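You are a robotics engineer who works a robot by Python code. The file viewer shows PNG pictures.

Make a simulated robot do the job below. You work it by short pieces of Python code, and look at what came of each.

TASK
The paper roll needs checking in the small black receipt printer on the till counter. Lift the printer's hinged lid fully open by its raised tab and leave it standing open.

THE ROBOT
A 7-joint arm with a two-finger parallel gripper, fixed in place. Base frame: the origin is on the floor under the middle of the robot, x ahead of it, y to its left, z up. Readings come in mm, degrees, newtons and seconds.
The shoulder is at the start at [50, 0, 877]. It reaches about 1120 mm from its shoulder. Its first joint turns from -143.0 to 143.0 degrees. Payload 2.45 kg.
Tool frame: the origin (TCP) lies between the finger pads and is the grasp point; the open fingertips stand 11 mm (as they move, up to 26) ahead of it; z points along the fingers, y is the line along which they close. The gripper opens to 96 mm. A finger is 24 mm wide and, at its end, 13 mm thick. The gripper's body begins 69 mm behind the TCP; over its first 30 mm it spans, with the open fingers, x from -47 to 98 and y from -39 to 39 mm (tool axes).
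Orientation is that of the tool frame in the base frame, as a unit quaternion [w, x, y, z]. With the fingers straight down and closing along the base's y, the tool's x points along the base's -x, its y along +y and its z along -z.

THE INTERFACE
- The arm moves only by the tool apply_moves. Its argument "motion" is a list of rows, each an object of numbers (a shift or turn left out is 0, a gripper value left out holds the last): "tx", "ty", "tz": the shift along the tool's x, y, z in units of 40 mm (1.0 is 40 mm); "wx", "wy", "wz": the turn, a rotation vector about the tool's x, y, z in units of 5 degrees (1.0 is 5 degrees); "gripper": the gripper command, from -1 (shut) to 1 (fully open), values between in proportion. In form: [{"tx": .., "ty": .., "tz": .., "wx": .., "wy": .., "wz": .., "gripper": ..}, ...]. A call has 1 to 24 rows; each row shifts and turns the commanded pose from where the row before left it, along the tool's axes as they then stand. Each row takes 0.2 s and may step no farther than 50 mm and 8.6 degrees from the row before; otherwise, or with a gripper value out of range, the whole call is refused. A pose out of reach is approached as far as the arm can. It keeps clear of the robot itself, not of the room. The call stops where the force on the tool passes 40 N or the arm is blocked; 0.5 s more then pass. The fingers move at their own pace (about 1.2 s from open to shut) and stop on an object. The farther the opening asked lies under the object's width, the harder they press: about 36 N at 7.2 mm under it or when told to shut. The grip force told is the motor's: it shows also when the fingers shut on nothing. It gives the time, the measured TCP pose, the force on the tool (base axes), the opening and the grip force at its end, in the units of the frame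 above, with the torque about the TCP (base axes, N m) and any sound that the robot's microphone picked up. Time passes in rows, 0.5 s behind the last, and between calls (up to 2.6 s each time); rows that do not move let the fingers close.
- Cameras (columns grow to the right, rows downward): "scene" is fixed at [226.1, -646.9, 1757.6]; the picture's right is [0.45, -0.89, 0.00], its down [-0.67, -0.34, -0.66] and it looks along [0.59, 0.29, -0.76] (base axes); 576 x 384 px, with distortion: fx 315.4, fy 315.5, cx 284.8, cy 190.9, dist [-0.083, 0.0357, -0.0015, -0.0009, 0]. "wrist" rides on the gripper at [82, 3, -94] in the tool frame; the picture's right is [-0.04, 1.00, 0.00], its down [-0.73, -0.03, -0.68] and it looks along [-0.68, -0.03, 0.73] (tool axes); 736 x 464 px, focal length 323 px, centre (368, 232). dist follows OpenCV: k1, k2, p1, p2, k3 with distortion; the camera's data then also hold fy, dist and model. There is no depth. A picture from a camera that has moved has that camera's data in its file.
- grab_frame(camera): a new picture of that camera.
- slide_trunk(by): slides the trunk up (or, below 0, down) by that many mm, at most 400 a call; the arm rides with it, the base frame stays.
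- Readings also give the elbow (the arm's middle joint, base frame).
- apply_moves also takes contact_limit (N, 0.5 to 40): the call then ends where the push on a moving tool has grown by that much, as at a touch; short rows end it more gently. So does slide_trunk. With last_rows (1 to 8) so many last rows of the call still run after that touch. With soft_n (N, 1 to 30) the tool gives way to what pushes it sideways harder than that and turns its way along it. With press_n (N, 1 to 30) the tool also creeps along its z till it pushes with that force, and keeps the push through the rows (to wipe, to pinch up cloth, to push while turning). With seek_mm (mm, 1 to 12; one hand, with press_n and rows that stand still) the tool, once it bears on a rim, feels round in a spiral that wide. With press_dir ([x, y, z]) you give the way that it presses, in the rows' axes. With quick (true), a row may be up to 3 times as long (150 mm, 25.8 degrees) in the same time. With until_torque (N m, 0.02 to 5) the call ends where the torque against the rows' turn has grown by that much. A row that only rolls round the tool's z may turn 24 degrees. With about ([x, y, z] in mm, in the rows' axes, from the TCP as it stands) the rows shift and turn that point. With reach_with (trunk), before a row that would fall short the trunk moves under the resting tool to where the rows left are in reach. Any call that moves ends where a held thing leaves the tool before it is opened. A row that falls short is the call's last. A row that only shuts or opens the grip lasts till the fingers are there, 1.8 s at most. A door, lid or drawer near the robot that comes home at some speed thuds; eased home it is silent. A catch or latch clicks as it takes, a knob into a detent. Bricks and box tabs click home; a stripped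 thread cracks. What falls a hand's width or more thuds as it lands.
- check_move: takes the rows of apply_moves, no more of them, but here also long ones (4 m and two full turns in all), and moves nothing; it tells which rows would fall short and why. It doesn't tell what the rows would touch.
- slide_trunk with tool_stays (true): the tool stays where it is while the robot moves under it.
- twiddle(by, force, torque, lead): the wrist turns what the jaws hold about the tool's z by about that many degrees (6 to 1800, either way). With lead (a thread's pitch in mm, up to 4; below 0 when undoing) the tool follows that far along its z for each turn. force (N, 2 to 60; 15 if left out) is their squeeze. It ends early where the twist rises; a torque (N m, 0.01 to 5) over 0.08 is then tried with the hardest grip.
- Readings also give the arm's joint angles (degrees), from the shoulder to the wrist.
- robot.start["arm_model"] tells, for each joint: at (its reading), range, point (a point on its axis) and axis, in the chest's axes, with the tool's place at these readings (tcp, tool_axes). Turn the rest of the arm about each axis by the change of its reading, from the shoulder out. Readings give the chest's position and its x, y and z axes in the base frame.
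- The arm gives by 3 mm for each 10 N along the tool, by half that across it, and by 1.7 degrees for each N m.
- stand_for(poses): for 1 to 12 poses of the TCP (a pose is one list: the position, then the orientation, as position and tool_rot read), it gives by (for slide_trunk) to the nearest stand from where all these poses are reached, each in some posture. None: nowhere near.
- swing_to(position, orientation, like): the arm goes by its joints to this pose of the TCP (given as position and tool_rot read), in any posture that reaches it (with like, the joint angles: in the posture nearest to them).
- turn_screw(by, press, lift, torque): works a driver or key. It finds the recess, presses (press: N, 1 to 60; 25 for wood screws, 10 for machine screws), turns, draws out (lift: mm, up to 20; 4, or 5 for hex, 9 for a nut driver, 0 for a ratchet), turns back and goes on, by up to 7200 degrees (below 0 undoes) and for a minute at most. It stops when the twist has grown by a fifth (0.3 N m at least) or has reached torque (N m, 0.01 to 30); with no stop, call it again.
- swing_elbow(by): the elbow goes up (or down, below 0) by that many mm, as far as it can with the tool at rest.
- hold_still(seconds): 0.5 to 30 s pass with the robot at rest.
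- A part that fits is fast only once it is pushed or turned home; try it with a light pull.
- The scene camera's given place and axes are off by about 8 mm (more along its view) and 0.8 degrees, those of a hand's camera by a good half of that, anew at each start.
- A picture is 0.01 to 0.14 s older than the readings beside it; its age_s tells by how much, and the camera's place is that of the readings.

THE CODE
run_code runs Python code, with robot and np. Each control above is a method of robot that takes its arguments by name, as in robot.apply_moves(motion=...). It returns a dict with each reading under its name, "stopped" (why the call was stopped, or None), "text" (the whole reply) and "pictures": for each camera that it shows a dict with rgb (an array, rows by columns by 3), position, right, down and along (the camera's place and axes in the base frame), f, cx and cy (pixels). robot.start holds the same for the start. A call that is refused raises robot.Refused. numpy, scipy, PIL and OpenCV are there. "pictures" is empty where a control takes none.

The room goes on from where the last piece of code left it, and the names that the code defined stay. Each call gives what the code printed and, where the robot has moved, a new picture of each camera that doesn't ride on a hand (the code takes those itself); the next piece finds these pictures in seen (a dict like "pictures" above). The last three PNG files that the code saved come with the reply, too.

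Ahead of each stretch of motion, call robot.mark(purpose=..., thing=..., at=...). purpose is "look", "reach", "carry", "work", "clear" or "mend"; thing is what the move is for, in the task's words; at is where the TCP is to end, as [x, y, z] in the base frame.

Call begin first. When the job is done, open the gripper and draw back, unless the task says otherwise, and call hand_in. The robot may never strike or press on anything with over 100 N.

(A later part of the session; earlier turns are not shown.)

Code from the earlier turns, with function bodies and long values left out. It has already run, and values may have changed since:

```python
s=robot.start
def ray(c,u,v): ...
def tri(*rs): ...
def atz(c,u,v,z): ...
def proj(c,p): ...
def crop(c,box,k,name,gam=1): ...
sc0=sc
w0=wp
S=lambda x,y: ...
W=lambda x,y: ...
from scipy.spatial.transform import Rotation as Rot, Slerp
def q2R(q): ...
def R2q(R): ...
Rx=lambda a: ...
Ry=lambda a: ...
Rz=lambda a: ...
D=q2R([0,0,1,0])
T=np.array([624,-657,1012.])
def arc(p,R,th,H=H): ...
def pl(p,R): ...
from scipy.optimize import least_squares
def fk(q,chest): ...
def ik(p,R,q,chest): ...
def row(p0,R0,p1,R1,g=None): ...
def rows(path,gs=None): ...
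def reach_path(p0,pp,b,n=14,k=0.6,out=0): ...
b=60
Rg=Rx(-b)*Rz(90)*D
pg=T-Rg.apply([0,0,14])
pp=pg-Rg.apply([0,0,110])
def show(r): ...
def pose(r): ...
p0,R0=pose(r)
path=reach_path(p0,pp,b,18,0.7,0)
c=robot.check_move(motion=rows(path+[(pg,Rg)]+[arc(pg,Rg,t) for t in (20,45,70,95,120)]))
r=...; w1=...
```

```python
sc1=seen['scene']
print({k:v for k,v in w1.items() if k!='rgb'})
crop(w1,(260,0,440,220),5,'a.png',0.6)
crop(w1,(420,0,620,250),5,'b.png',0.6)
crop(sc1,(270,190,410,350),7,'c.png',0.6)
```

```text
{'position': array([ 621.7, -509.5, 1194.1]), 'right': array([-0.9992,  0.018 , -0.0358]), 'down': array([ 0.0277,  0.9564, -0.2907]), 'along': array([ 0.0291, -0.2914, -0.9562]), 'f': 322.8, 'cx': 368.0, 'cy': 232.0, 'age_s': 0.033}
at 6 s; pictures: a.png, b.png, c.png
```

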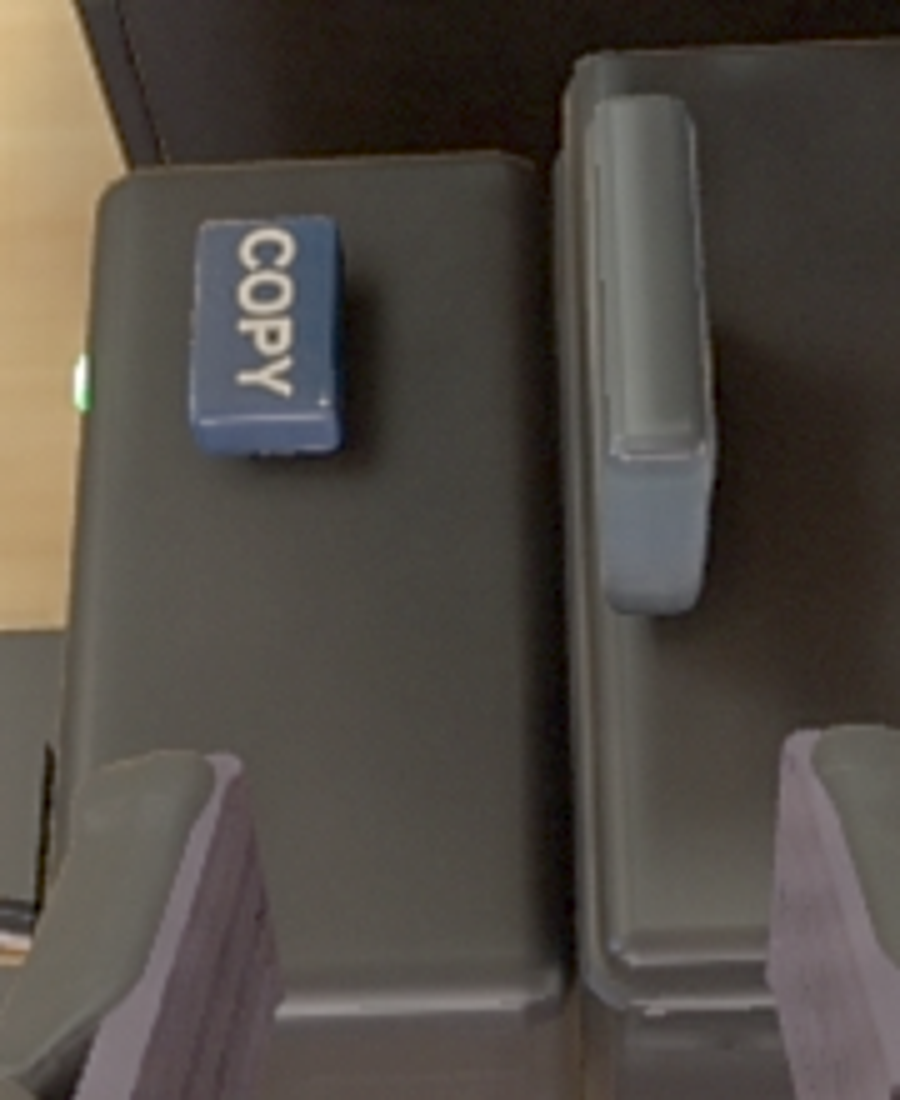

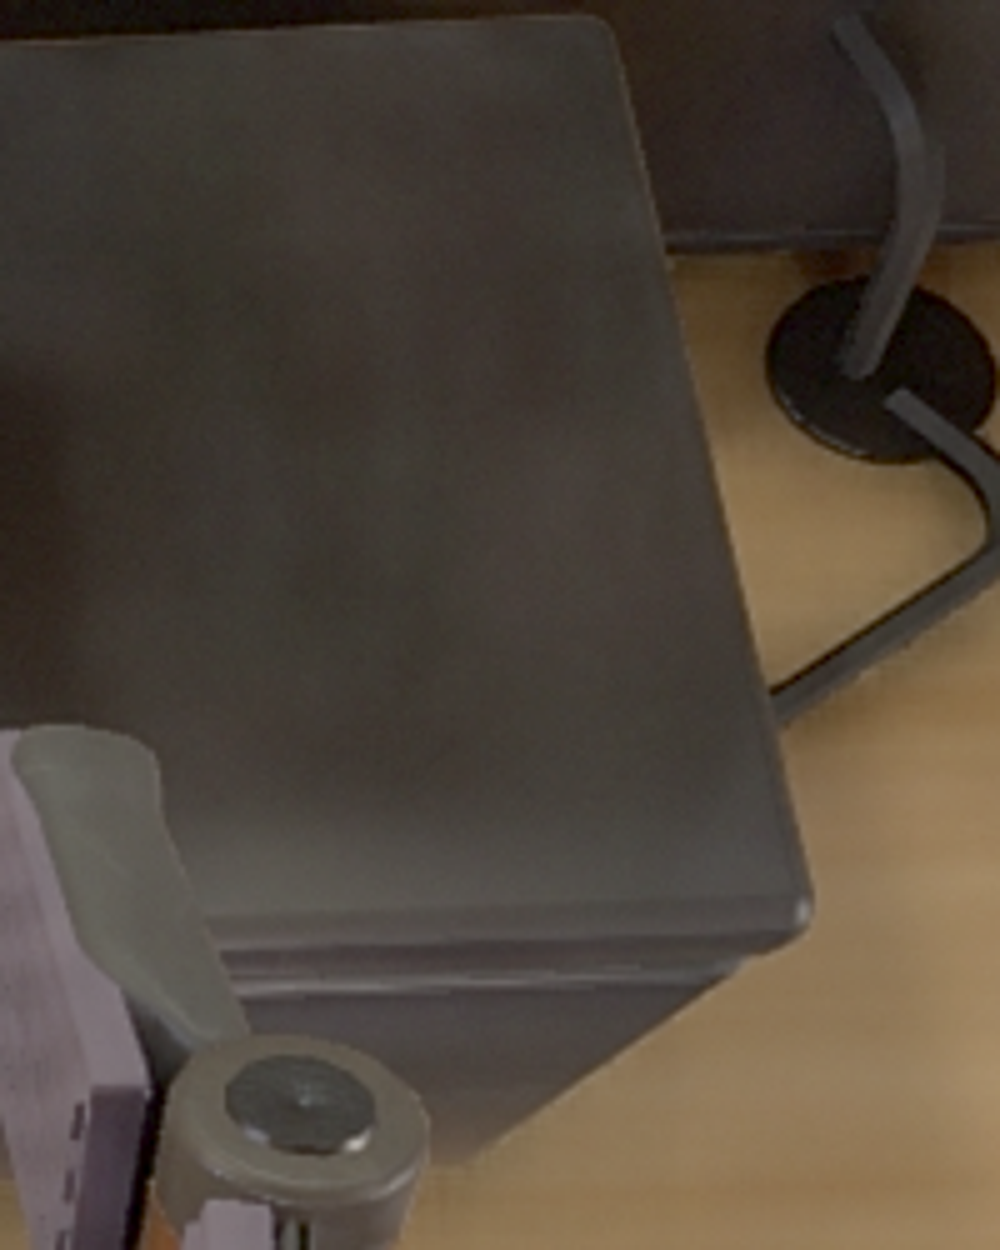

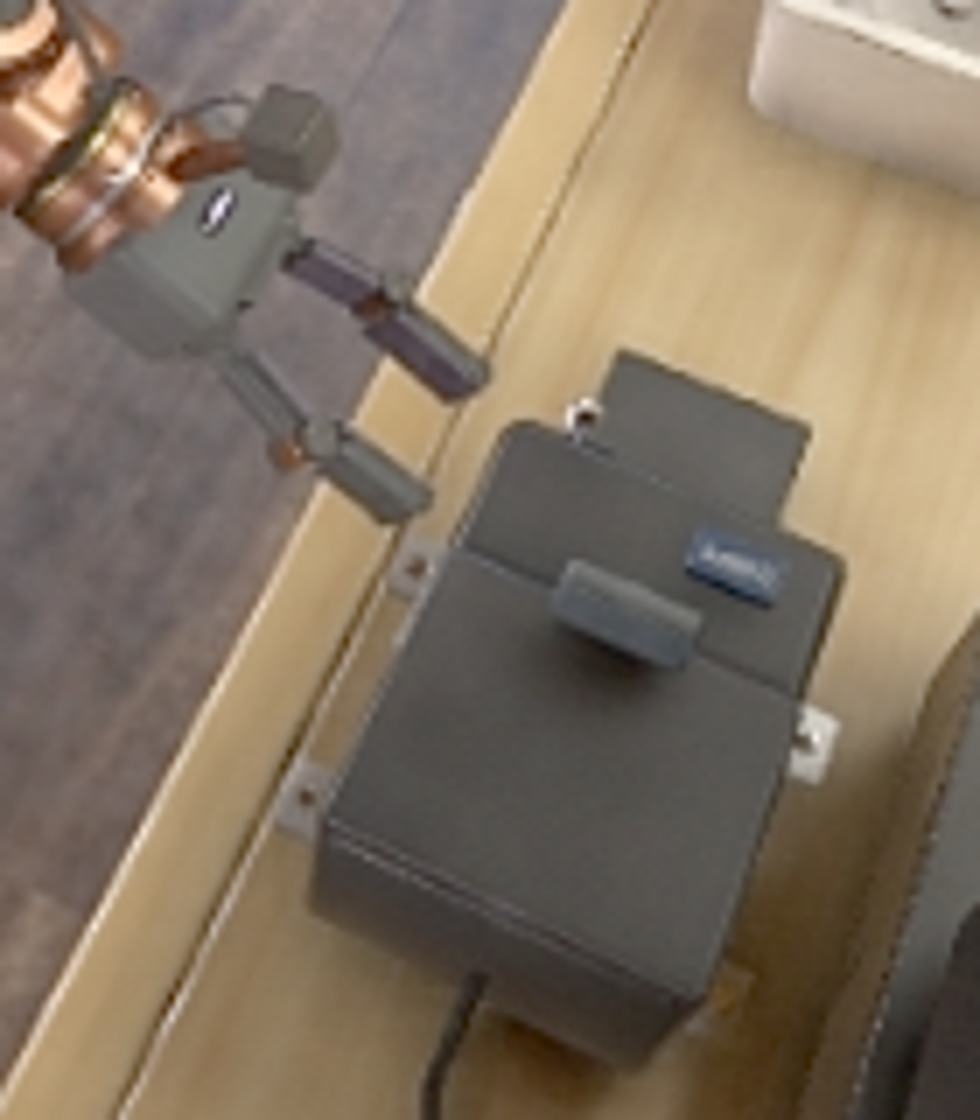

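```python
A=lambda x,y:(260+x/5-.5,y/5-.5)
B=lambda x,y:(420+x/5-.5,y/5-.5)
F=lambda x,y:(x/2-.5,y/2-.5)
C=lambda x,y:(270+x/7-.5,190+y/7-.5)
p1,R1=pose(r)
obs={
'screw front':{'s':S(265,370),'w0':W(428,657),'w1':F(684,507)},
'screw rear':{'s':S(122,662),'w0':W(68,205)},
'side screw':{'w0':W(337,697),'w1':F(680,474)},
'tray L':{'s':S(528,88),'w0':W(612,1052),'w1':F(372,430)},
'tray R':{'s':S(775,190),'w0':W(322,1066),'w1':F(396,257)},
'knob':{'s':S(482,175),'w0':W(280,1020),'w1':F(484,367)},
'copy':{'s':S(678,362),'w1':A(267,318)},
'tab top near':{'s':S(464,372),'w1':A(660,450)},
'tab top far':{'s':S(628,443),'w1':A(645,98)},
'lid RL':{'s':S(152,688),'w1':B(808,905)},
'lid RR':{'s':S(632,925),'w1':B(607,15)},
'lid FR':{'s':S(757,540),'w1':A(575,55)},
'lid FL':{'s':S(315,343),'w1':A(610,945)},
'front FR':{'s':S(820,358),'w1':A(103,172)},
'fingerL':{'s':C(478,362),'w1':F(608,302)},
'fingerR':{'s':C(431,492),'w1':F(848,292)},
}
cams={'s':sc0,'w0':w0,'w1':w1};toolR={'w0':D,'w1':R1}
def adj(k,x):
    c=dict(cams[k])
    if k=='s': dR=Rot.from_rotvec(np.radians(x[3:6]));dp=x[0:3]
    else: dR=Rot.from_rotvec(toolR[k].apply(np.radians(x[9:12])));dp=toolR[k].apply(x[6:9])
    c['position']=c['position']+dp
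    for a in('right','down','along'):c[a]=dR.apply(c[a])
    return c
def ba():
    names=list(obs);X0=[tri(*[ray(cams[k],*uv) for k,uv in obs[n].items()])[0] for n in names]
    def f(x):
        cs={k:adj(k,x) for k in cams};X=x[12:].reshape(-1,3);res=[x[0:3]/6,x[3:6]/.6,x[6:9]/3,x[9:12]/.35]
        for n,p in zip(names,X):
            for k,uv in obs[n].items():res.append((proj(cs[k],p)-uv)/(0.6 if k=='s' else 1.5))
        a=R1.inv().apply(X[names.index('fingerL')]-p1);b_=R1.inv().apply(X[names.index('fingerR')]-p1)
        res.append([(a[1]+b_[1])/1.5,(a[0]-b_[0])/1,(a[2]-b_[2])/1,(a[0]-10)/2,(a[2]-23)/2.5])
        return np.concatenate(res)
    o=least_squares(f,np.r_[np.zeros(12),np.ravel(X0)]);X=o.x[12:].reshape(-1,3)
    print(o.cost,o.x[:12].round(2))
    for n,a,p in zip(names,X0,X):print(n,a.round(1),p.round(1), R1.inv().apply(p-p1).round(1) if 'finger' in n else '')
    return o.x,dict(zip(names,X))
xb,X=ba()
c1=adj('w1',xb)
o,d=ray(c1,*A(655,612));y=X['tab top near'][1];print('tab base',o+d*(y-o[1])/d[1])
```

```text
18.35793356976196 [-6.09  1.86 -2.41 -0.3   0.01  0.67 -5.66 -0.07  0.58 -0.41 -0.32 -0.11]
screw front [ 651.4 -573.7  923.9] [ 651.5 -569.6  920. ] 
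screw rear [ 539.2 -570.3  929. ] [ 541.6 -568.7  921.8] 
side screw [ 650.2 -587.5  934.3] [ 651.  -578.9  938.3] 
tray L [ 793.1 -615.5  920.6] [ 793.  -610.3  917.8] 
tray R [ 793.1 -704.5  921.7] [ 793.5 -699.7  918.1] 
knob [ 716.6 -614.9  982. ] [ 716.7 -610.2  978.3] 
copy [ 663.5 -686.4 1017.1] [ 661.3 -683.8 1009.6] 
tab top near [ 613.2 -632.1 1052.5] [ 610.8 -629.8 1044.4] 
tab top far [ 612.7 -679.1 1053.6] [ 610.5 -677.  1046. ] 
lid RL [ 506.7 -588.5 1024.6] [ 502.2 -586.4 1015.1] 
lid RR [ 504.8 -721.9 1023.7] [ 501.6 -721.2 1015.8] 
lid FR [ 618.8 -721.8 1023.7] [ 616.9 -720.1 1016.3] 
lid FL [ 619.8 -589.7 1021.8] [ 617.5 -587.1 1011.8] 
front FR [ 690.6 -724.7 1006.6] [ 688.7 -722.   999.7] 
fingerL [ 651.5 -575.9 1090.1] [ 649.9 -575.3 1076. ] [ 13.7 -24.5  22.8]
fingerR [ 603.5 -579.7 1082. ] [ 601.3 -576.1 1075.4] [13.7 24.1 23.7]
tab base [ 610.21170326 -629.84117624 1015.73940903]
at 6 s; pictures: none, as the robot has not moved
```

```python
pg=np.array([610.5,-645,1044.])
def line(pa,Ra,pb,Rb,n,ease=True):
    sl=Slerp([0,1],Rot.concatenate([Ra,Rb]));ts=np.linspace(0,1,n+1)
    if ease: ts=0.5*ts+0.5*(3*ts**2-2*ts**3)
    return [(pa+(pb-pa)*t,sl(min(t,1))) for t in ts]
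robot.mark(purpose='reach',thing="raised tab of the printer's lid",at=[float(v) for v in pg])
r=robot.apply_moves(motion=rows(line(p1,R1,pg-Rg.apply([0,0,48]),Rg,4)));show(r)
p2,R2=pose(r)
w2=robot.grab_frame(camera='wrist')['pictures']['wrist'];crop(w2,(0,0,736,464),2,'a.png',0.7);crop(w2,(220,0,460,280),4,'b.png',0.6);crop(w2,(440,30,620,300),4,'c.png',0.6)
```

```text
time: 7.2
position: [608.8, -603.1, 1065.4]
tool_rot: [0.356, 0.612, -0.611, 0.354]
wrist_force: [0.4, 0.2, -0.2]
ft_torque: [-0.04, 0.01, 0.0]
width: 43.1
gripper_force: 0.0
joint angles: [51.1, 21.6, -13.9, 10.0, -53.1, 19.0, -88.7]
elbow: [437.6, -254.0, 1272.5]
joints allow a turn about the tool's z of: [300.0, -80.0]
trunk travel left (down, up): [-637.0, 3.0]
chest position: [0.3, 0.1, 1061.1]
chest axes: [[1.0, 0.0, 0.0], [0.0, 1.0, 0.0001], [0.0, -0.0001, 1.0]]
at 7 s; pictures: scene, a.png, b.png, c.png
```

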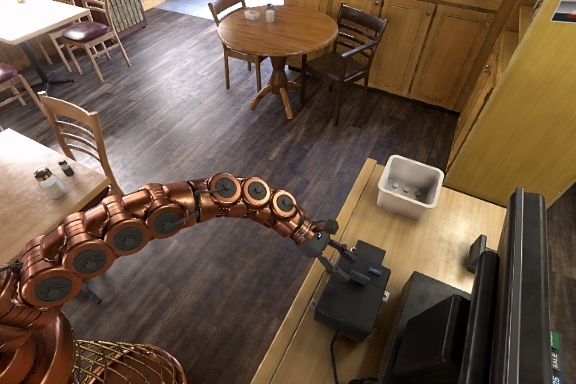

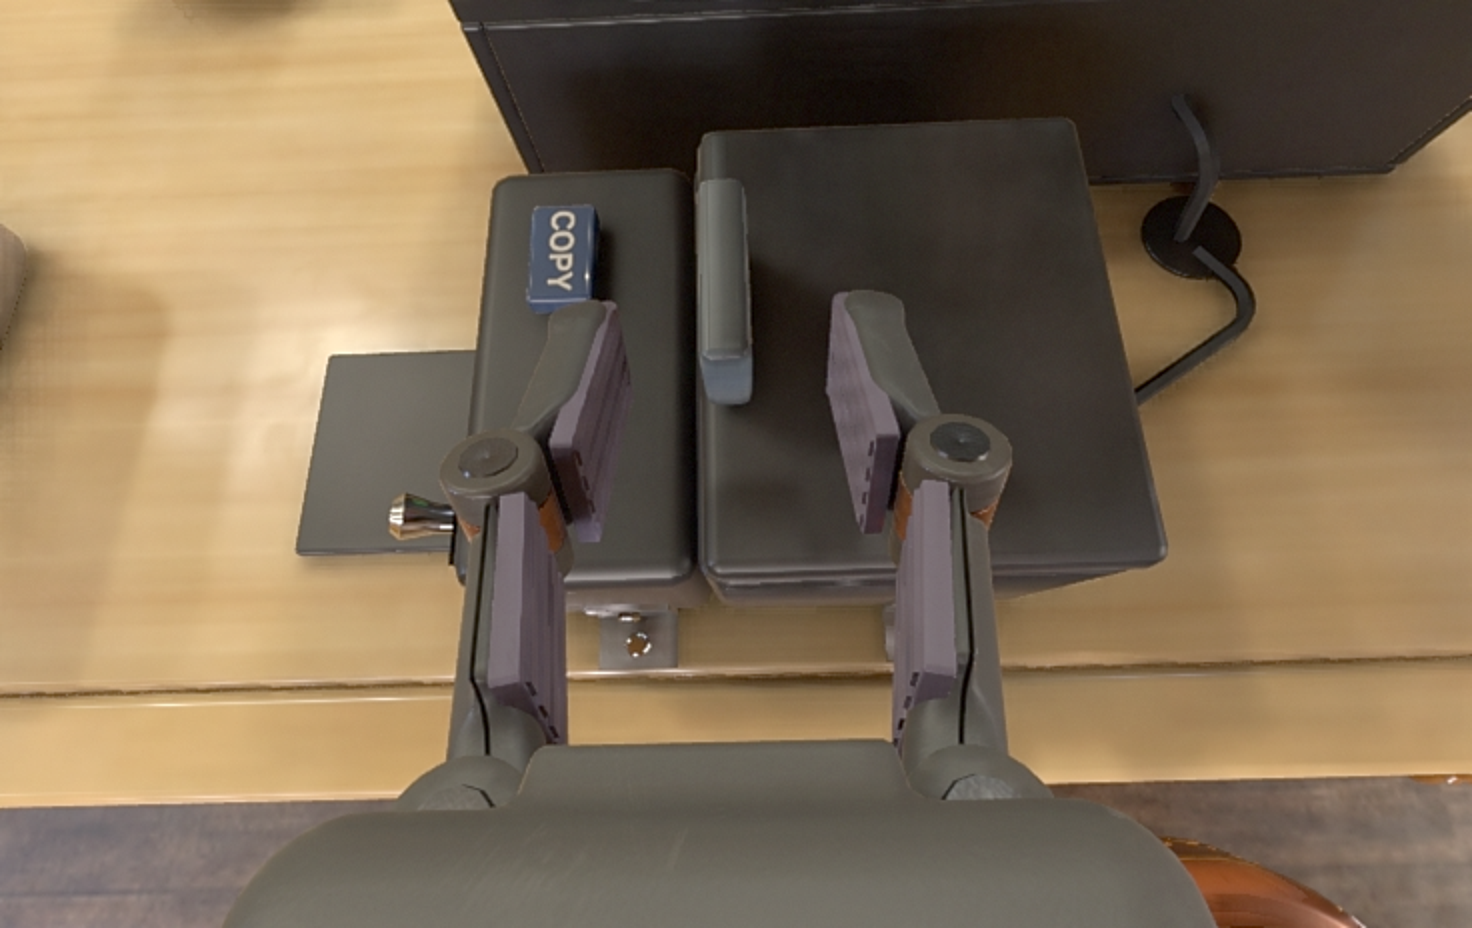

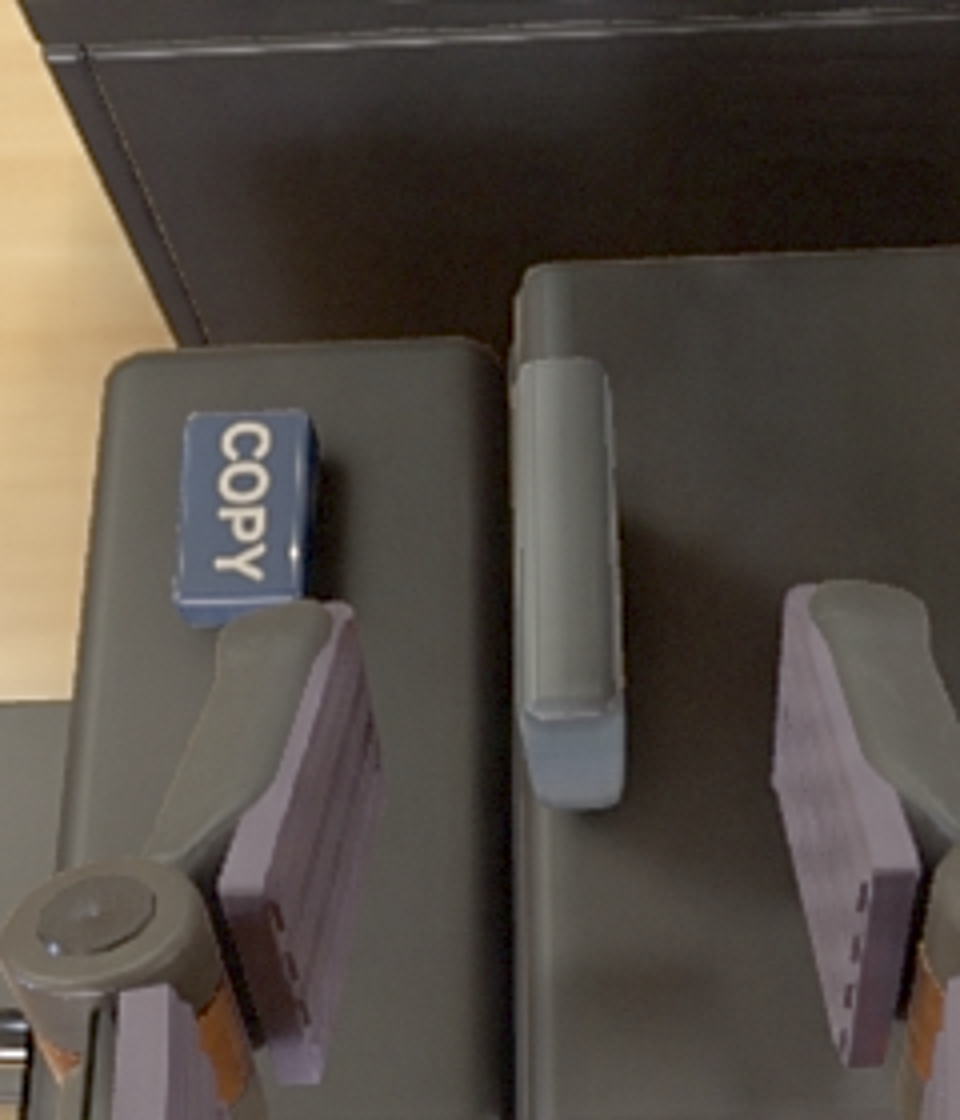

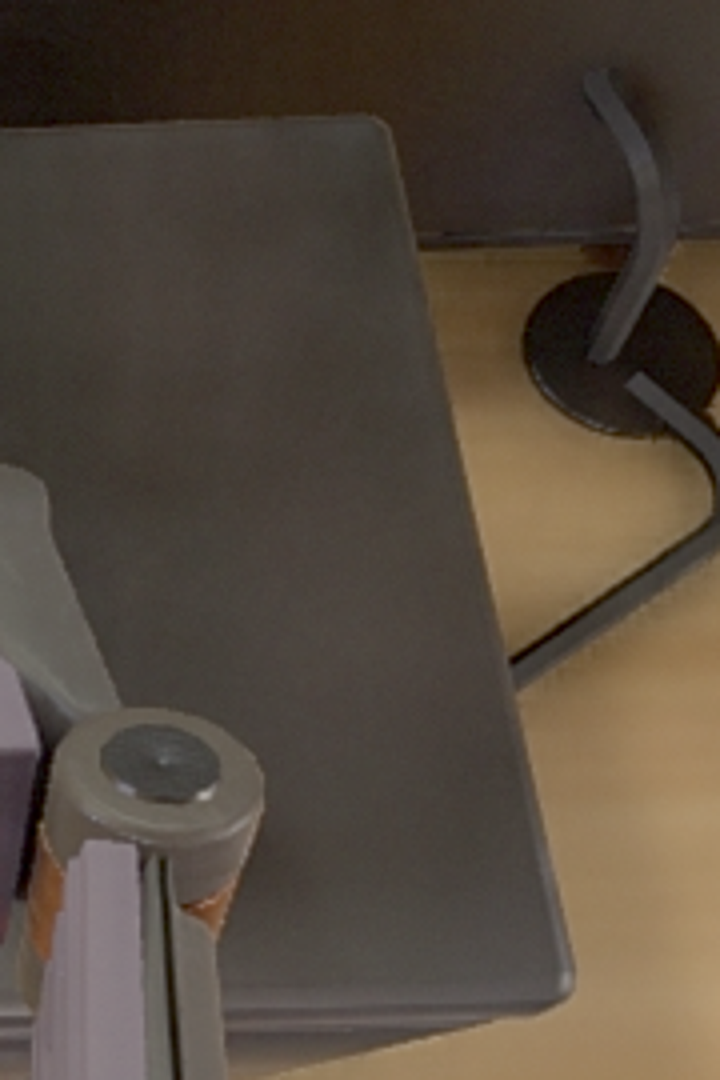

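```python
A2=lambda x,y:(220+x/4-.5,y/4-.5)
B2=lambda x,y:(440+x/4-.5,30+y/4-.5)
cams['w2']=w2;toolR['w2']=R2
for n,uv in {'screw front':F(638,644),'tray L':F(296,553),'tray R':F(329,356),'knob':F(400,516),'copy':A2(245,500),'tab top near':A2(570,708),'tab top far':A2(562,358),'lid RL':B2(571,985),'lid RR':B2(385,116),'lid FR':A2(527,265),'front FR':A2(110,355)}.items(): obs[n]['w2']=uv
obs['tab base']={'w1':A(655,612),'w2':A2(578,807)}
obs['grommet']={'w1':B(882,370),'w2':B2(623,354)}
xb,X=ba()
for n in obs:
    if 'w1' in obs[n] and 'w2' in obs[n]: 
        p,e=tri(ray(w1,*obs[n]['w1']),ray(w2,*obs[n]['w2']));print(n,p.round(1),e)
c2=adj('w2',xb);c1=adj('w1',xb)
print('tab edges',[atz(c2,*A2(*u),1042).round(1) for u in((520,700),(622,700),(515,380),(610,380))])
def aty(c,uv,y):
    o,d=ray(c,*uv);return (o+d*(y-o[1])/d[1]).round(1)
for u in((500,915),(500,945),(500,985),(800,935),(740,965)):print(u,aty(c1,B(*u),-585.5))
print([proj(c2,p2+R2.apply([x,y,23])).round(1) for x in(11,-11) for y in(-21.5,21.5)],A2(352,606),A2(787,590),A2(381,790),A2(772,780))
```

```text
26.413677034926156 [-5.29  1.3  -3.21 -0.42 -0.07  1.04 -6.85  0.45  0.78  0.01  0.02 -0.35]
screw front [ 652.2 -573.6  923.6] [ 651.3 -569.8  922.7] 
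screw rear [ 539.2 -570.3  929. ] [ 541.8 -569.2  925.1] 
side screw [ 650.2 -587.5  934.3] [ 650.8 -578.6  941.2] 
tray L [ 793.9 -614.6  922.1] [ 792.1 -608.8  921.2] 
tray R [ 794.4 -704.1  922.7] [ 793.5 -697.7  921.6] 
knob [ 717.7 -614.2  982.8] [ 716.7 -608.6  981.6] 
copy [ 663.4 -686.6 1017.4] [ 662.2 -683.2 1011.3] 
tab top near [ 613.  -632.  1052.5] [ 611.6 -629.3 1045.4] 
tab top far [ 612.7 -679.2 1053.6] [ 611.8 -676.5 1047. ] 
lid RL [ 506.6 -588.3 1024.7] [ 503.5 -586.5 1016.1] 
lid RR [ 504.9 -722.2 1024. ] [ 503.5 -721.5 1017.1] 
lid FR [ 618.9 -722.  1024.3] [ 618.3 -719.6 1018. ] 
lid FL [ 619.8 -589.7 1021.8] [ 617.7 -586.7 1013.5] 
front FR [ 691.  -724.7 1006.8] [ 690.1 -720.8 1001.3] 
fingerL [ 651.5 -575.9 1090.1] [ 649.7 -574.6 1076.6] [ 13.9 -24.3  21.9]
fingerR [ 603.5 -579.7 1082. ] [ 601.7 -575.6 1076.2] [14.1 23.7 22.9]
tab base [ 612.4 -630.6 1025.6] [ 611.5 -627.9 1019.3] 
grommet [ 402.4 -747.3  927.6] [ 401.8 -744.8  923.1] 
screw front [ 653.  -572.8  927.8] [0.4, 0.4]
tray L [ 793.1 -611.6  929.4] [0.8, 0.8]
tray R [ 792.1 -698.6  932.9] [0.7, 0.7]
knob [ 717.1 -610.6  990.6] [1.0, 1.0]
copy [ 663.9 -688.7 1014.7] [0.6, 0.6]
tab top near [ 612.4 -632.1 1051.4] [0.3, 0.3]
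tab top far [ 612.4 -680.3 1052.2] [0.5, 0.5]
lid RL [ 506.7 -587.8 1025. ] [0.1, 0.1]
lid RR [ 503.5 -725.5 1021.5] [0.1, 0.1]
lid FR [ 619.5 -727.7 1019.7] [0.1, 0.1]
front FR [ 690.5 -722.5 1009.2] [0.4, 0.4]
tab base [ 612.4 -630.6 1025.6] [0.6, 0.6]
grommet [ 402.4 -747.3  927.6] [0.1, 0.1]
tab edges [array([ 617.8, -632.3, 1042. ]), array([ 605.8, -631.9, 1042. ]), array([ 618.4, -678.1, 1042. ]), array([ 606.1, -677.6, 1042. ])]
(500, 915) [ 539.6 -585.5 1018.7]
(500, 945) [ 536.1 -585.5 1010.4]
(500, 985) [ 531.1 -585.5  998.2]
(800, 935) [ 501.6 -585.5 1011.1]
(740, 965) [ 503.9 -585.5 1002.6]
[array([314.6, 158.9]), array([420.8, 155.5]), array([321.7, 202.1]), array([417. , 199.3])] (307.5, 151.0) (416.25, 147.0) (314.75, 197.0) (412.5, 194.5)
at 7 s; pictures: none, as the robot has not moved
```

```python
pg=np.array([611.5,-644,1047.5])
robot.mark(purpose='reach',thing="raised tab of the printer's lid",at=[float(v) for v in pg])
r=robot.apply_moves(motion=rows(line(p2,R2,pg,Rg,5),[-0.15,-0.2,-0.27,-0.33,-0.4]),contact_limit=5);show(r)
if r['stopped'] is None:
    r=robot.apply_moves(motion=[{'gripper':-1}]);show(r)
p3,R3=pose(r)
w3=robot.grab_frame(camera='wrist')['pictures']['wrist'];crop(w3,(0,0,736,464),2,'a.png',0.7)
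crop(robot.grab_frame(camera='scene')['pictures']['scene'],(270,190,410,350),7,'c.png',0.6)
```

```text
time: 9.5
position: [611.6, -644.7, 1047.5]
tool_rot: [0.353, 0.613, -0.612, 0.353]
wrist_force: [-0.6, 0.9, 1.2]
ft_torque: [-0.01, 0.0, 0.01]
width: 29.3
gripper_force: 0.1
joint angles: [53.8, 24.4, -13.2, 6.7, -54.1, 19.5, -94.8]
elbow: [431.2, -290.8, 1238.8]
joints allow a turn about the tool's z of: [300.0, -70.0]
trunk travel left (down, up): [-637.0, 3.0]
chest position: [-0.2, 0.5, 1062.2]
chest axes: [[1.0, -0.0001, 0.0], [0.0001, 1.0, 0.0001], [0.0, -0.0001, 1.0]]
time: 10.4
position: [609.5, -644.7, 1048.8]
tool_rot: [-0.353, -0.613, 0.614, -0.352]
wrist_force: [-2.9, 1.5, 0.2]
mean force: [-2.01, 0.34, 0.11]
ft_torque: [-0.19, 0.01, -0.05]
width: 12.0
gripper_force: 35.8
joint angles: [53.8, 24.4, -13.2, 6.7, -54.0, 19.5, -94.9]
elbow: [432.4, -290.7, 1239.6]
joints allow a turn about the tool's z of: [300.0, -70.0]
trunk travel left (down, up): [-637.0, 3.0]
chest position: [-0.4, 0.5, 1062.2]
chest axes: [[1.0, -0.0001, 0.0001], [0.0001, 1.0, 0.0001], [-0.0001, -0.0001, 1.0]]
at 10 s; pictures: scene, a.png, c.png
```

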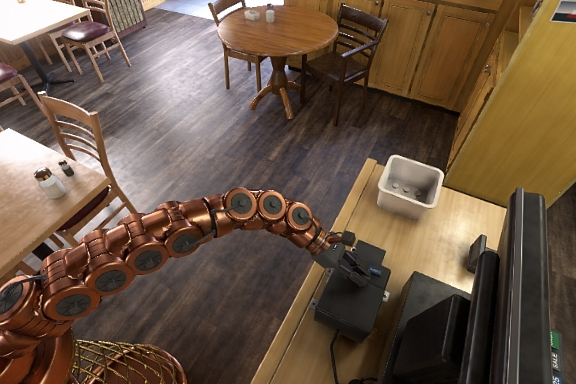

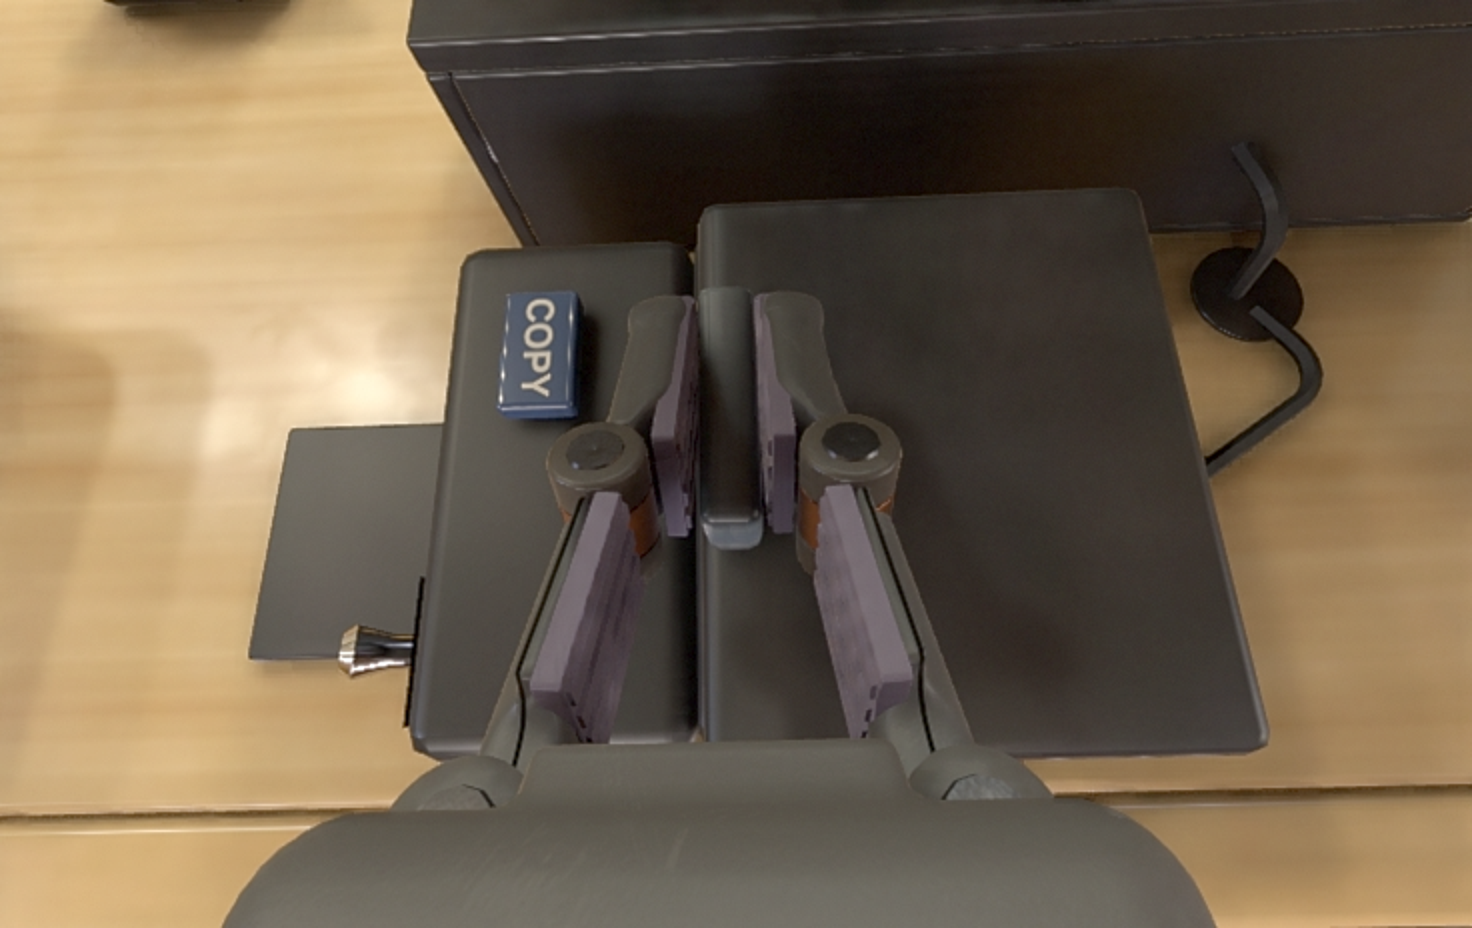

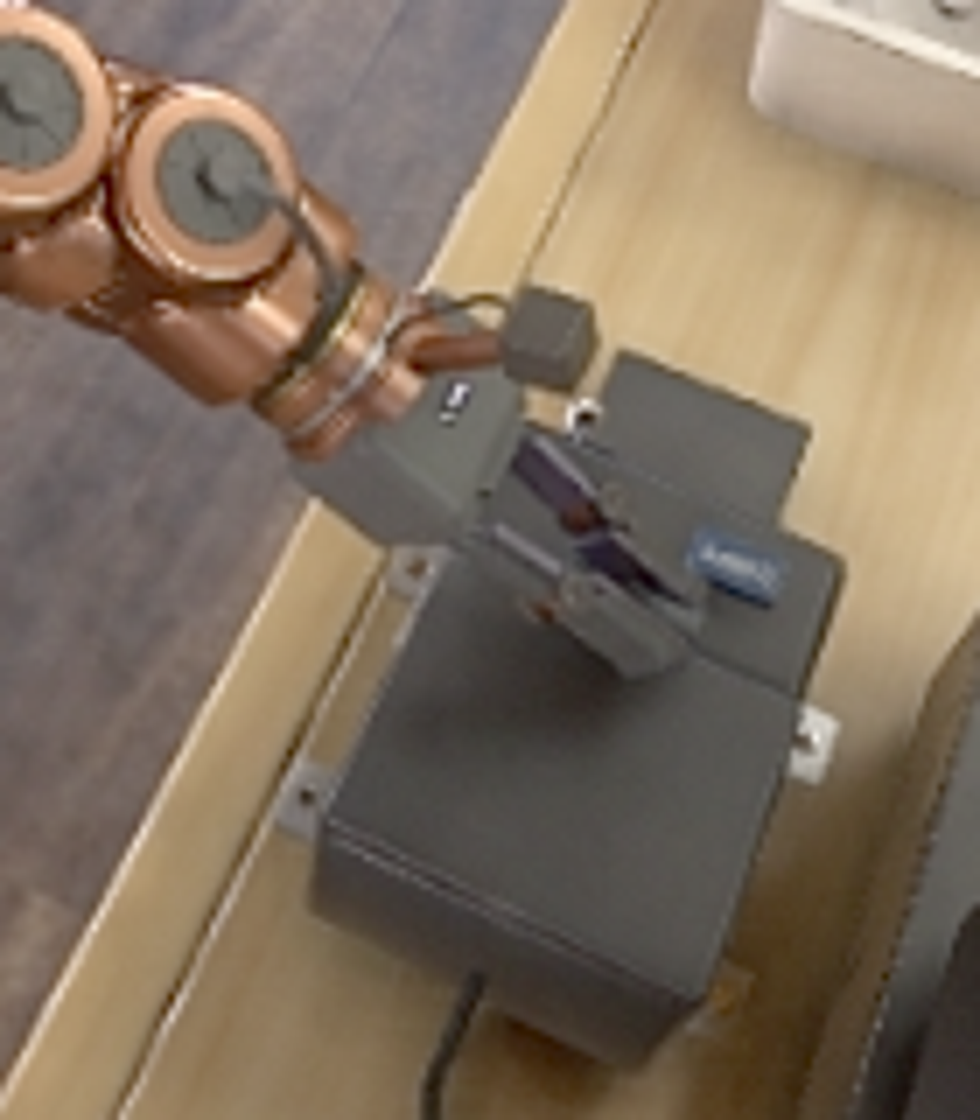

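```python
H=np.array([505.,-654,1011])
pg3=np.array([610.5,-644.7,1048.3])
print(robot.check_move(motion=rows([arc(pg3,R3,t,H) for t in range(0,131,10)]))['text'])
robot.mark(purpose='work',thing="printer's hinged lid, by its raised tab",at=[float(v) for v in arc(pg3,R3,105,H)[0]])
r=robot.apply_moves(motion=rows([arc(pg3,R3,t,H) for t in (0,2,5,10,15,20,25,30,35)]),contact_limit=20);show(r)
p4,R4=pose(r);print(arc(pg3,R3,35,H)[0],np.degrees((R4*R3.inv()).as_rotvec()))
def look():
    w=robot.grab_frame(camera='wrist')['pictures']['wrist'];crop(w,(0,0,736,464),2,'a.png',0.7)
    c=robot.grab_frame(camera='scene')['pictures']['scene'];crop(c,(250,200,420,384),6,'c.png',0.6)
    return w,c
w4,s4=look()
```

```text
every row is in reach
time: 13.8
position: [570.5, -645.0, 1103.3]
tool_rot: [-0.156, -0.483, 0.688, -0.519]
wrist_force: [-4.5, -4.2, 0.7]
ft_torque: [0.0, 0.55, 0.18]
width: 12.6
gripper_force: 36.0
joint angles: [72.3, 16.6, -24.3, 14.5, -53.9, 7.7, -45.1]
elbow: [362.3, -267.5, 1303.2]
joints allow a turn about the tool's z of: [230.0, -140.0]
trunk travel left (down, up): [-637.0, 3.0]
chest position: [-0.4, 0.3, 1062.3]
chest axes: [[1.0, 0.0003, 0.0002], [-0.0003, 1.0, 0.0003], [-0.0002, -0.0003, 1.0]]
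[ 570.0261396  -644.7        1102.06668529] [ -0.18817441 -34.31201664   0.36182022]
at 14 s; pictures: scene, a.png, c.png
```

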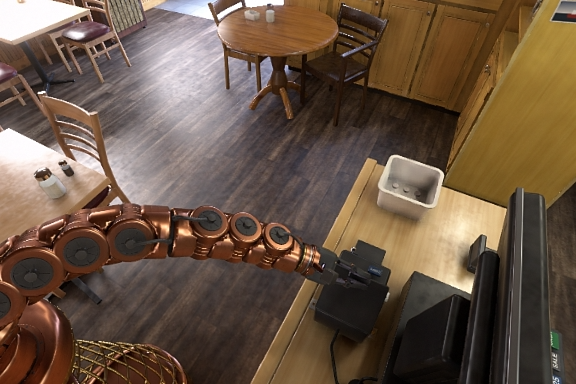

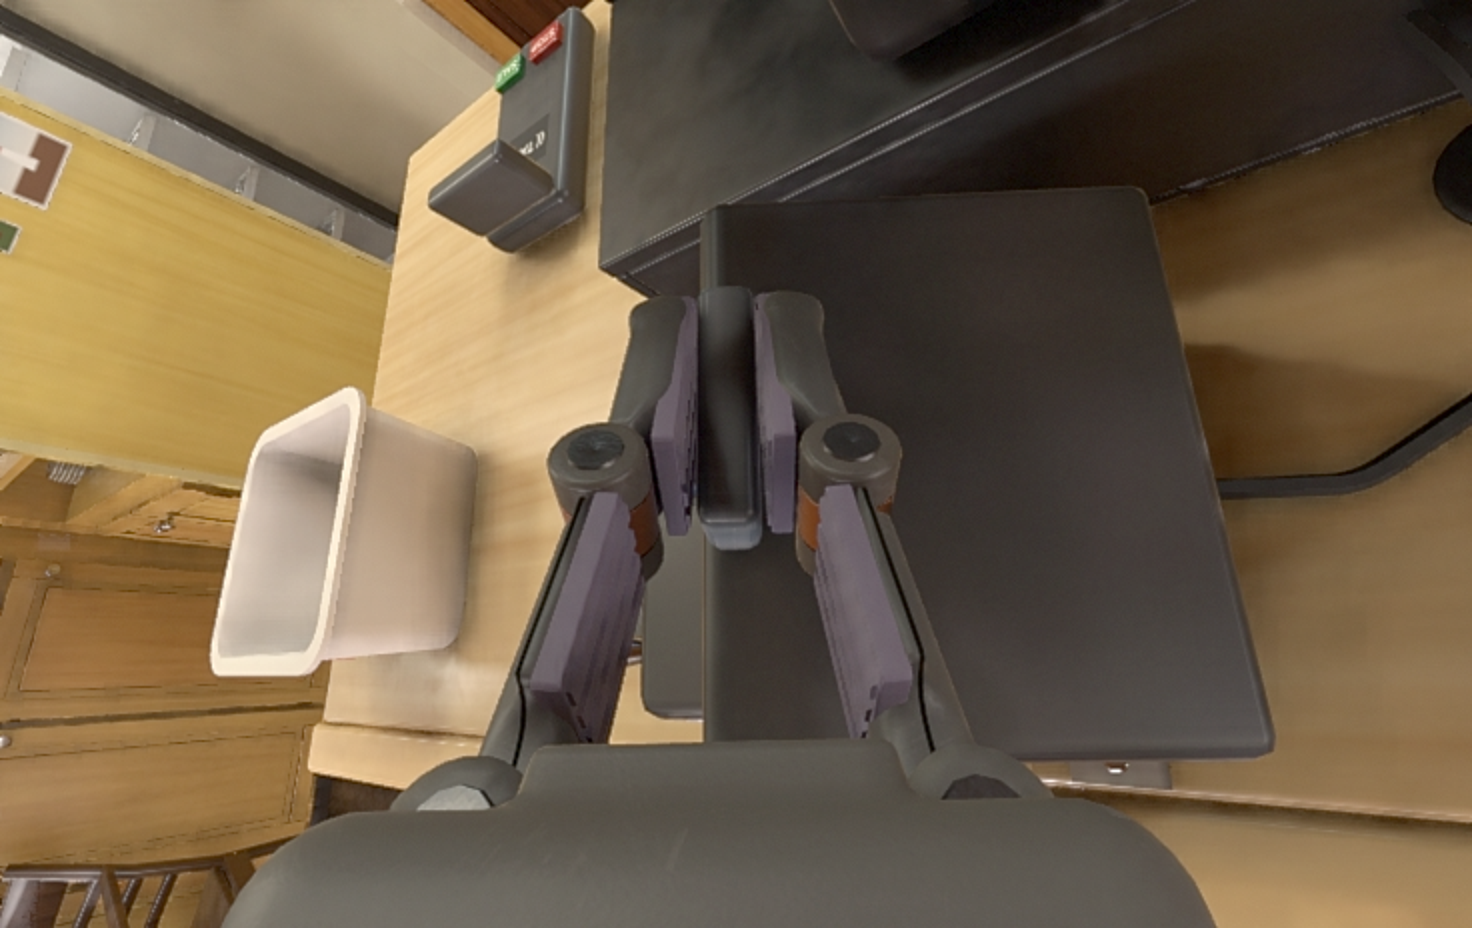

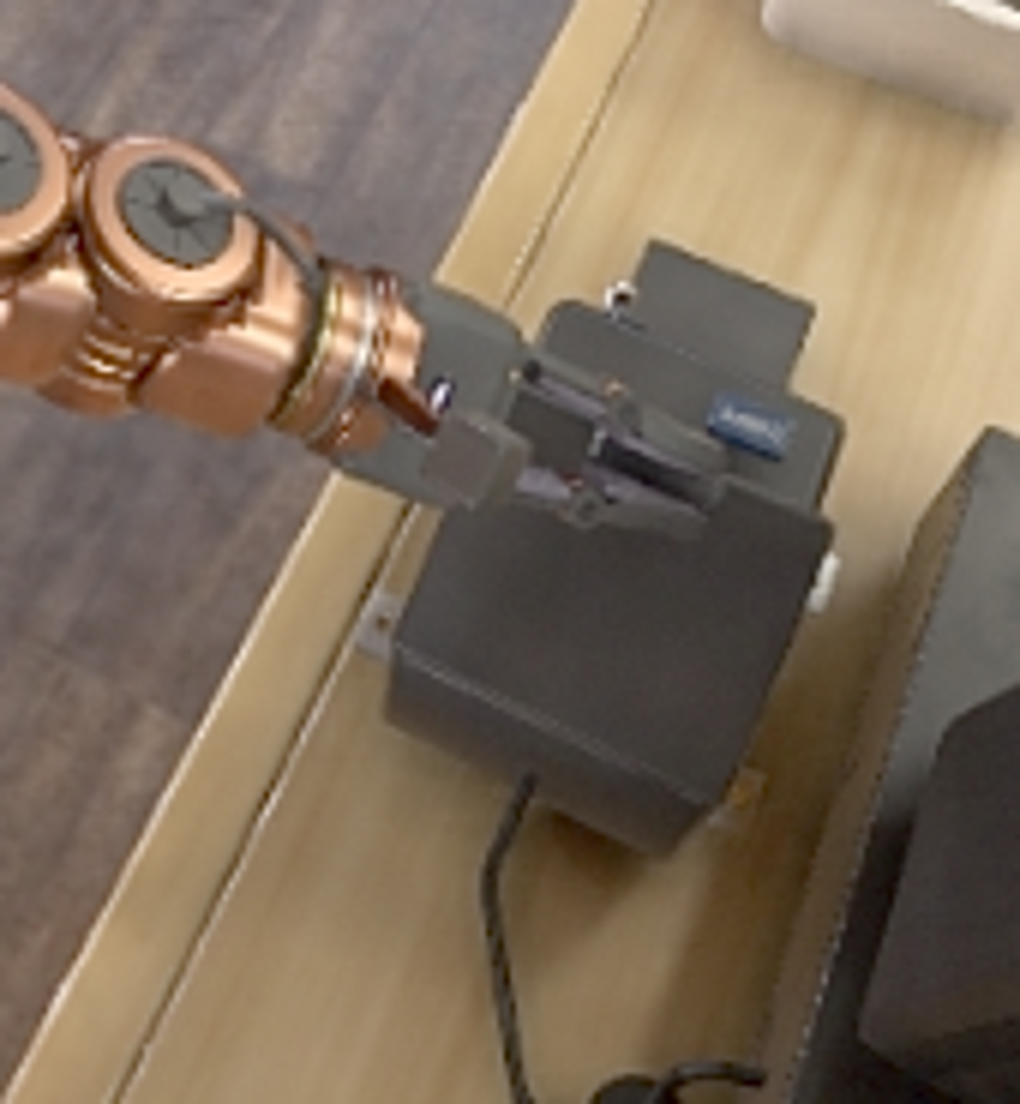

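```python
start=arc(pg3,R3,35,H)
H=np.array([504.,-654,1008])
r=robot.apply_moves(motion=rows([start]+[arc(pg3+[0,-0.5,0],R3,t,H) for t in range(40,86,5)]),contact_limit=12);show(r)
def state(r):
    p,R=pose(r);Fv=np.array(r['wrist_force']);tq=np.array(r['ft_torque'])
    print('turn',np.degrees((R*R3.inv()).as_rotvec()).round(1),'hinge torque',round((tq+np.cross((p-H)/1000,Fv))[1],2))
    M=(R*R3.inv()).as_matrix()[np.ix_([0,2],[0,2])]
    print('hinge fit',np.linalg.solve(np.eye(2)-M,p[[0,2]]-M@pg3[[0,2]]).round(1))
    return p,R
p5,R5=state(r);print(arc(pg3,R3,85,H)[0])
w5,s5=look()
```

```text
time: 16.4
position: [530.6, -645.0, 1121.8]
tool_rot: [-0.027, -0.38, 0.703, -0.6]
wrist_force: [1.9, 16.4, 4.6]
ft_torque: [-0.12, 0.18, -0.02]
width: 12.2
gripper_force: 35.7
joint angles: [85.2, 12.5, -34.4, 17.1, -115.2, 3.8, 51.3]
elbow: [331.6, -240.8, 1295.2]
joints allow a turn about the tool's z of: [130.0, -230.0]
trunk travel left (down, up): [-638.0, 2.0]
chest position: [-0.1, 0.8, 1061.7]
chest axes: [[1.0, -0.0007, -0.0002], [0.0007, 1.0, -0.0002], [0.0002, 0.0002, 1.0]]
stopped in row 5: the force on the tool changed by as much as was asked; the commanded pose now lies on the row's line, as far along as the tool got
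turn [ -0.4 -55.5   0.6] hinge torque 0.27
hinge fit [ 500.7 1009.1]
[ 473.13544027 -644.7        1117.60711178]
at 16 s; pictures: scene, a.png, c.png
```

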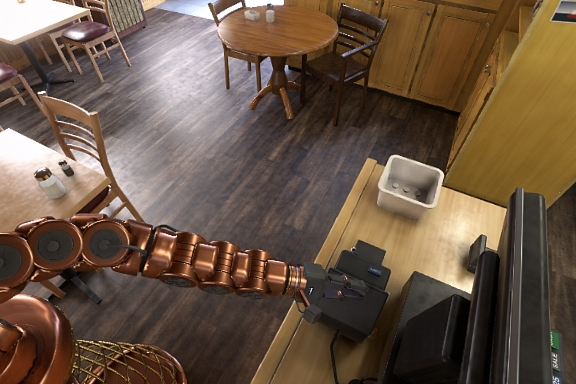

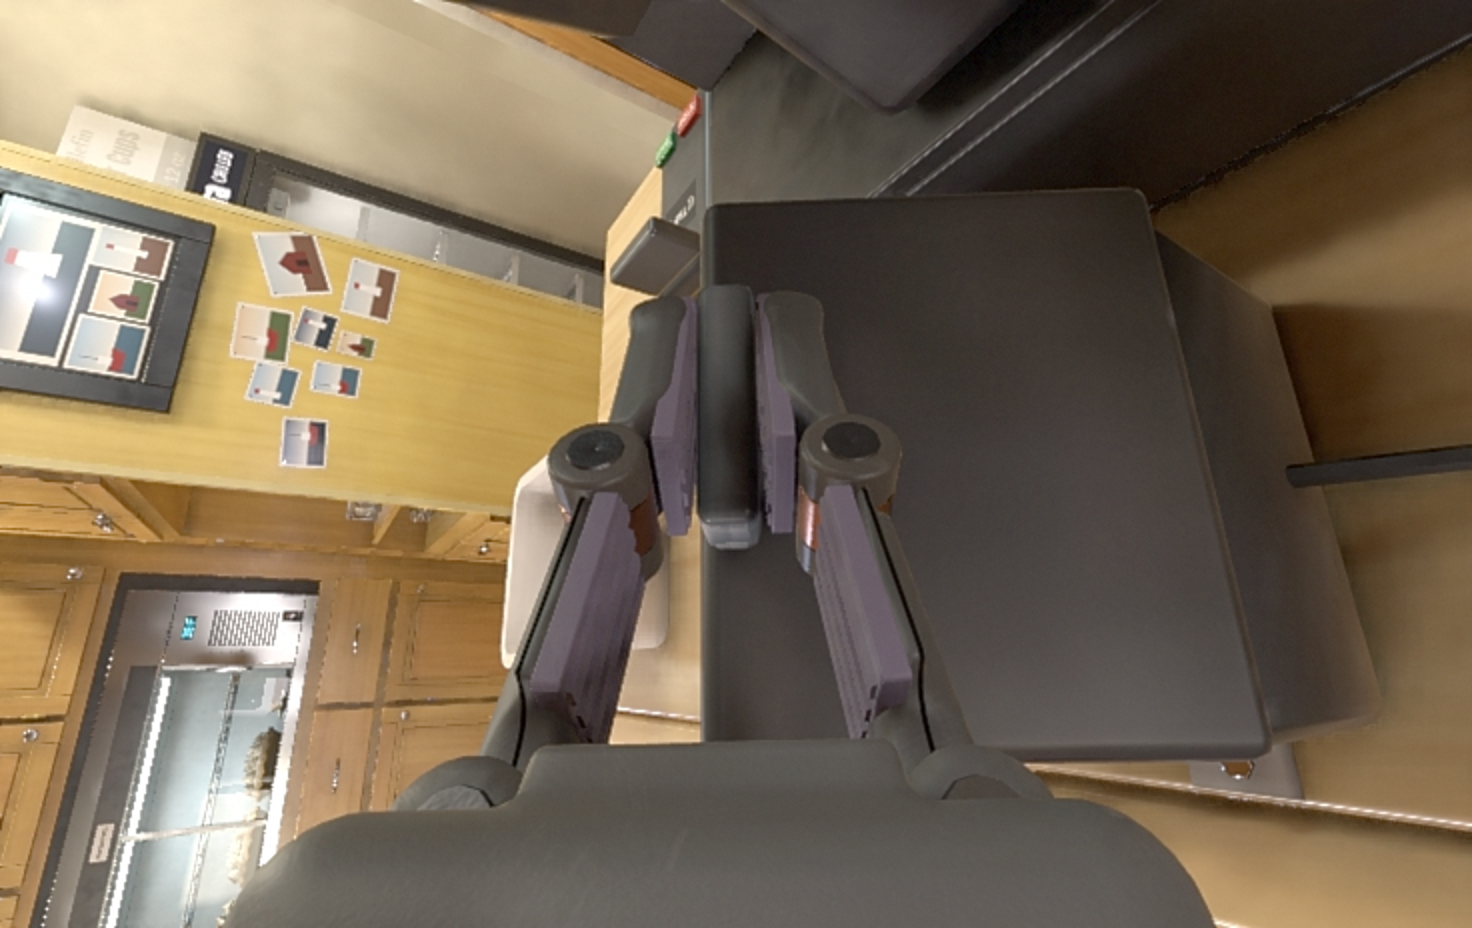

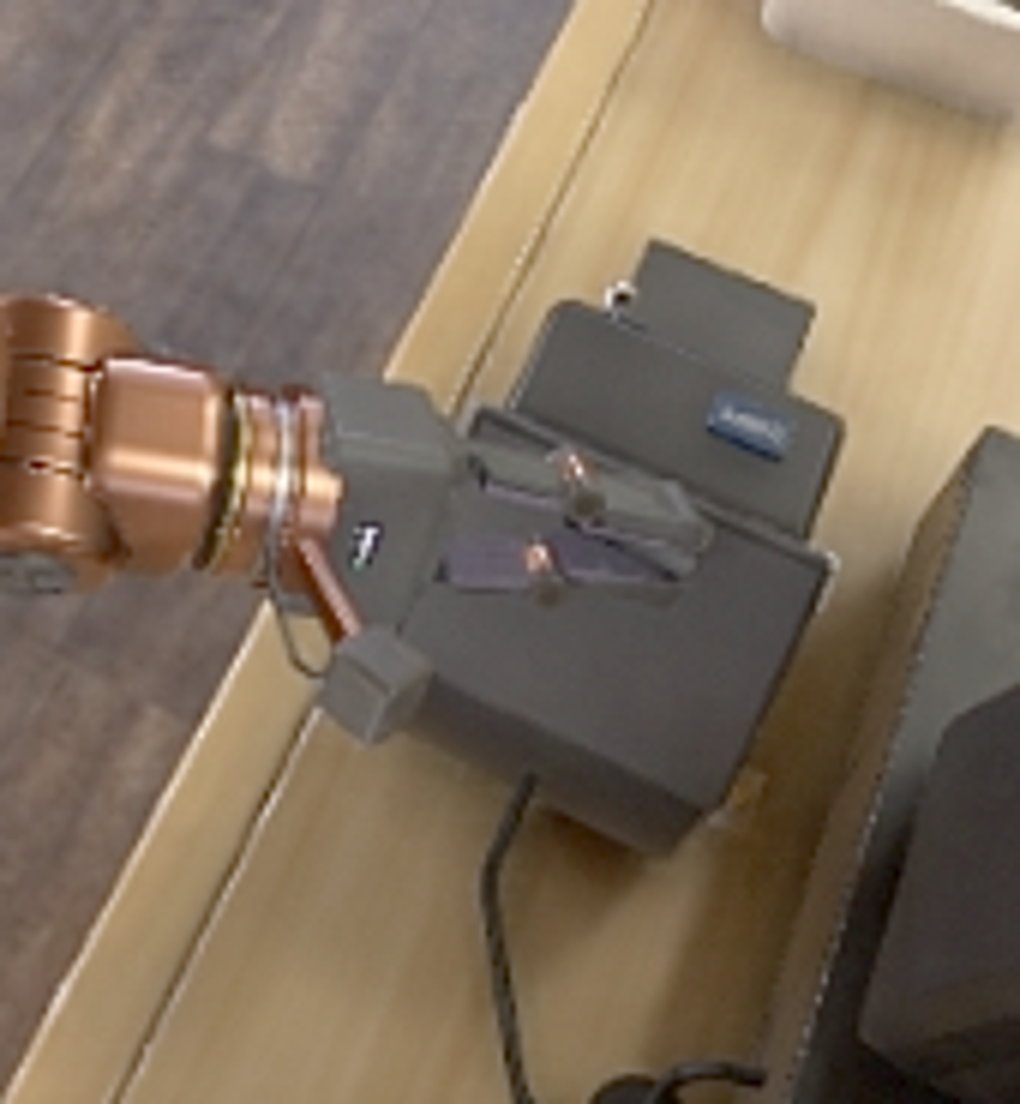

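```python
H=np.array([501.,-654,1009])
for dy in (0,2.5):
  for end in (25,40,55,70):
    path=[(p5,R5)]+[arc(p5+[0,dy,0],R5,t,H) for t in range(5,end+1,5)]
    print(dy,end,robot.check_move(motion=rows(path))['text'])
```

```text
0 25 every row is in reach
0 40 every row is in reach
0 55 every row is in reach
0 70 every row is in reach
2.5 25 every row is in reach
2.5 40 every row is in reach
2.5 55 every row is in reach
2.5 70 every row is in reach
at 16 s; pictures: scene
```

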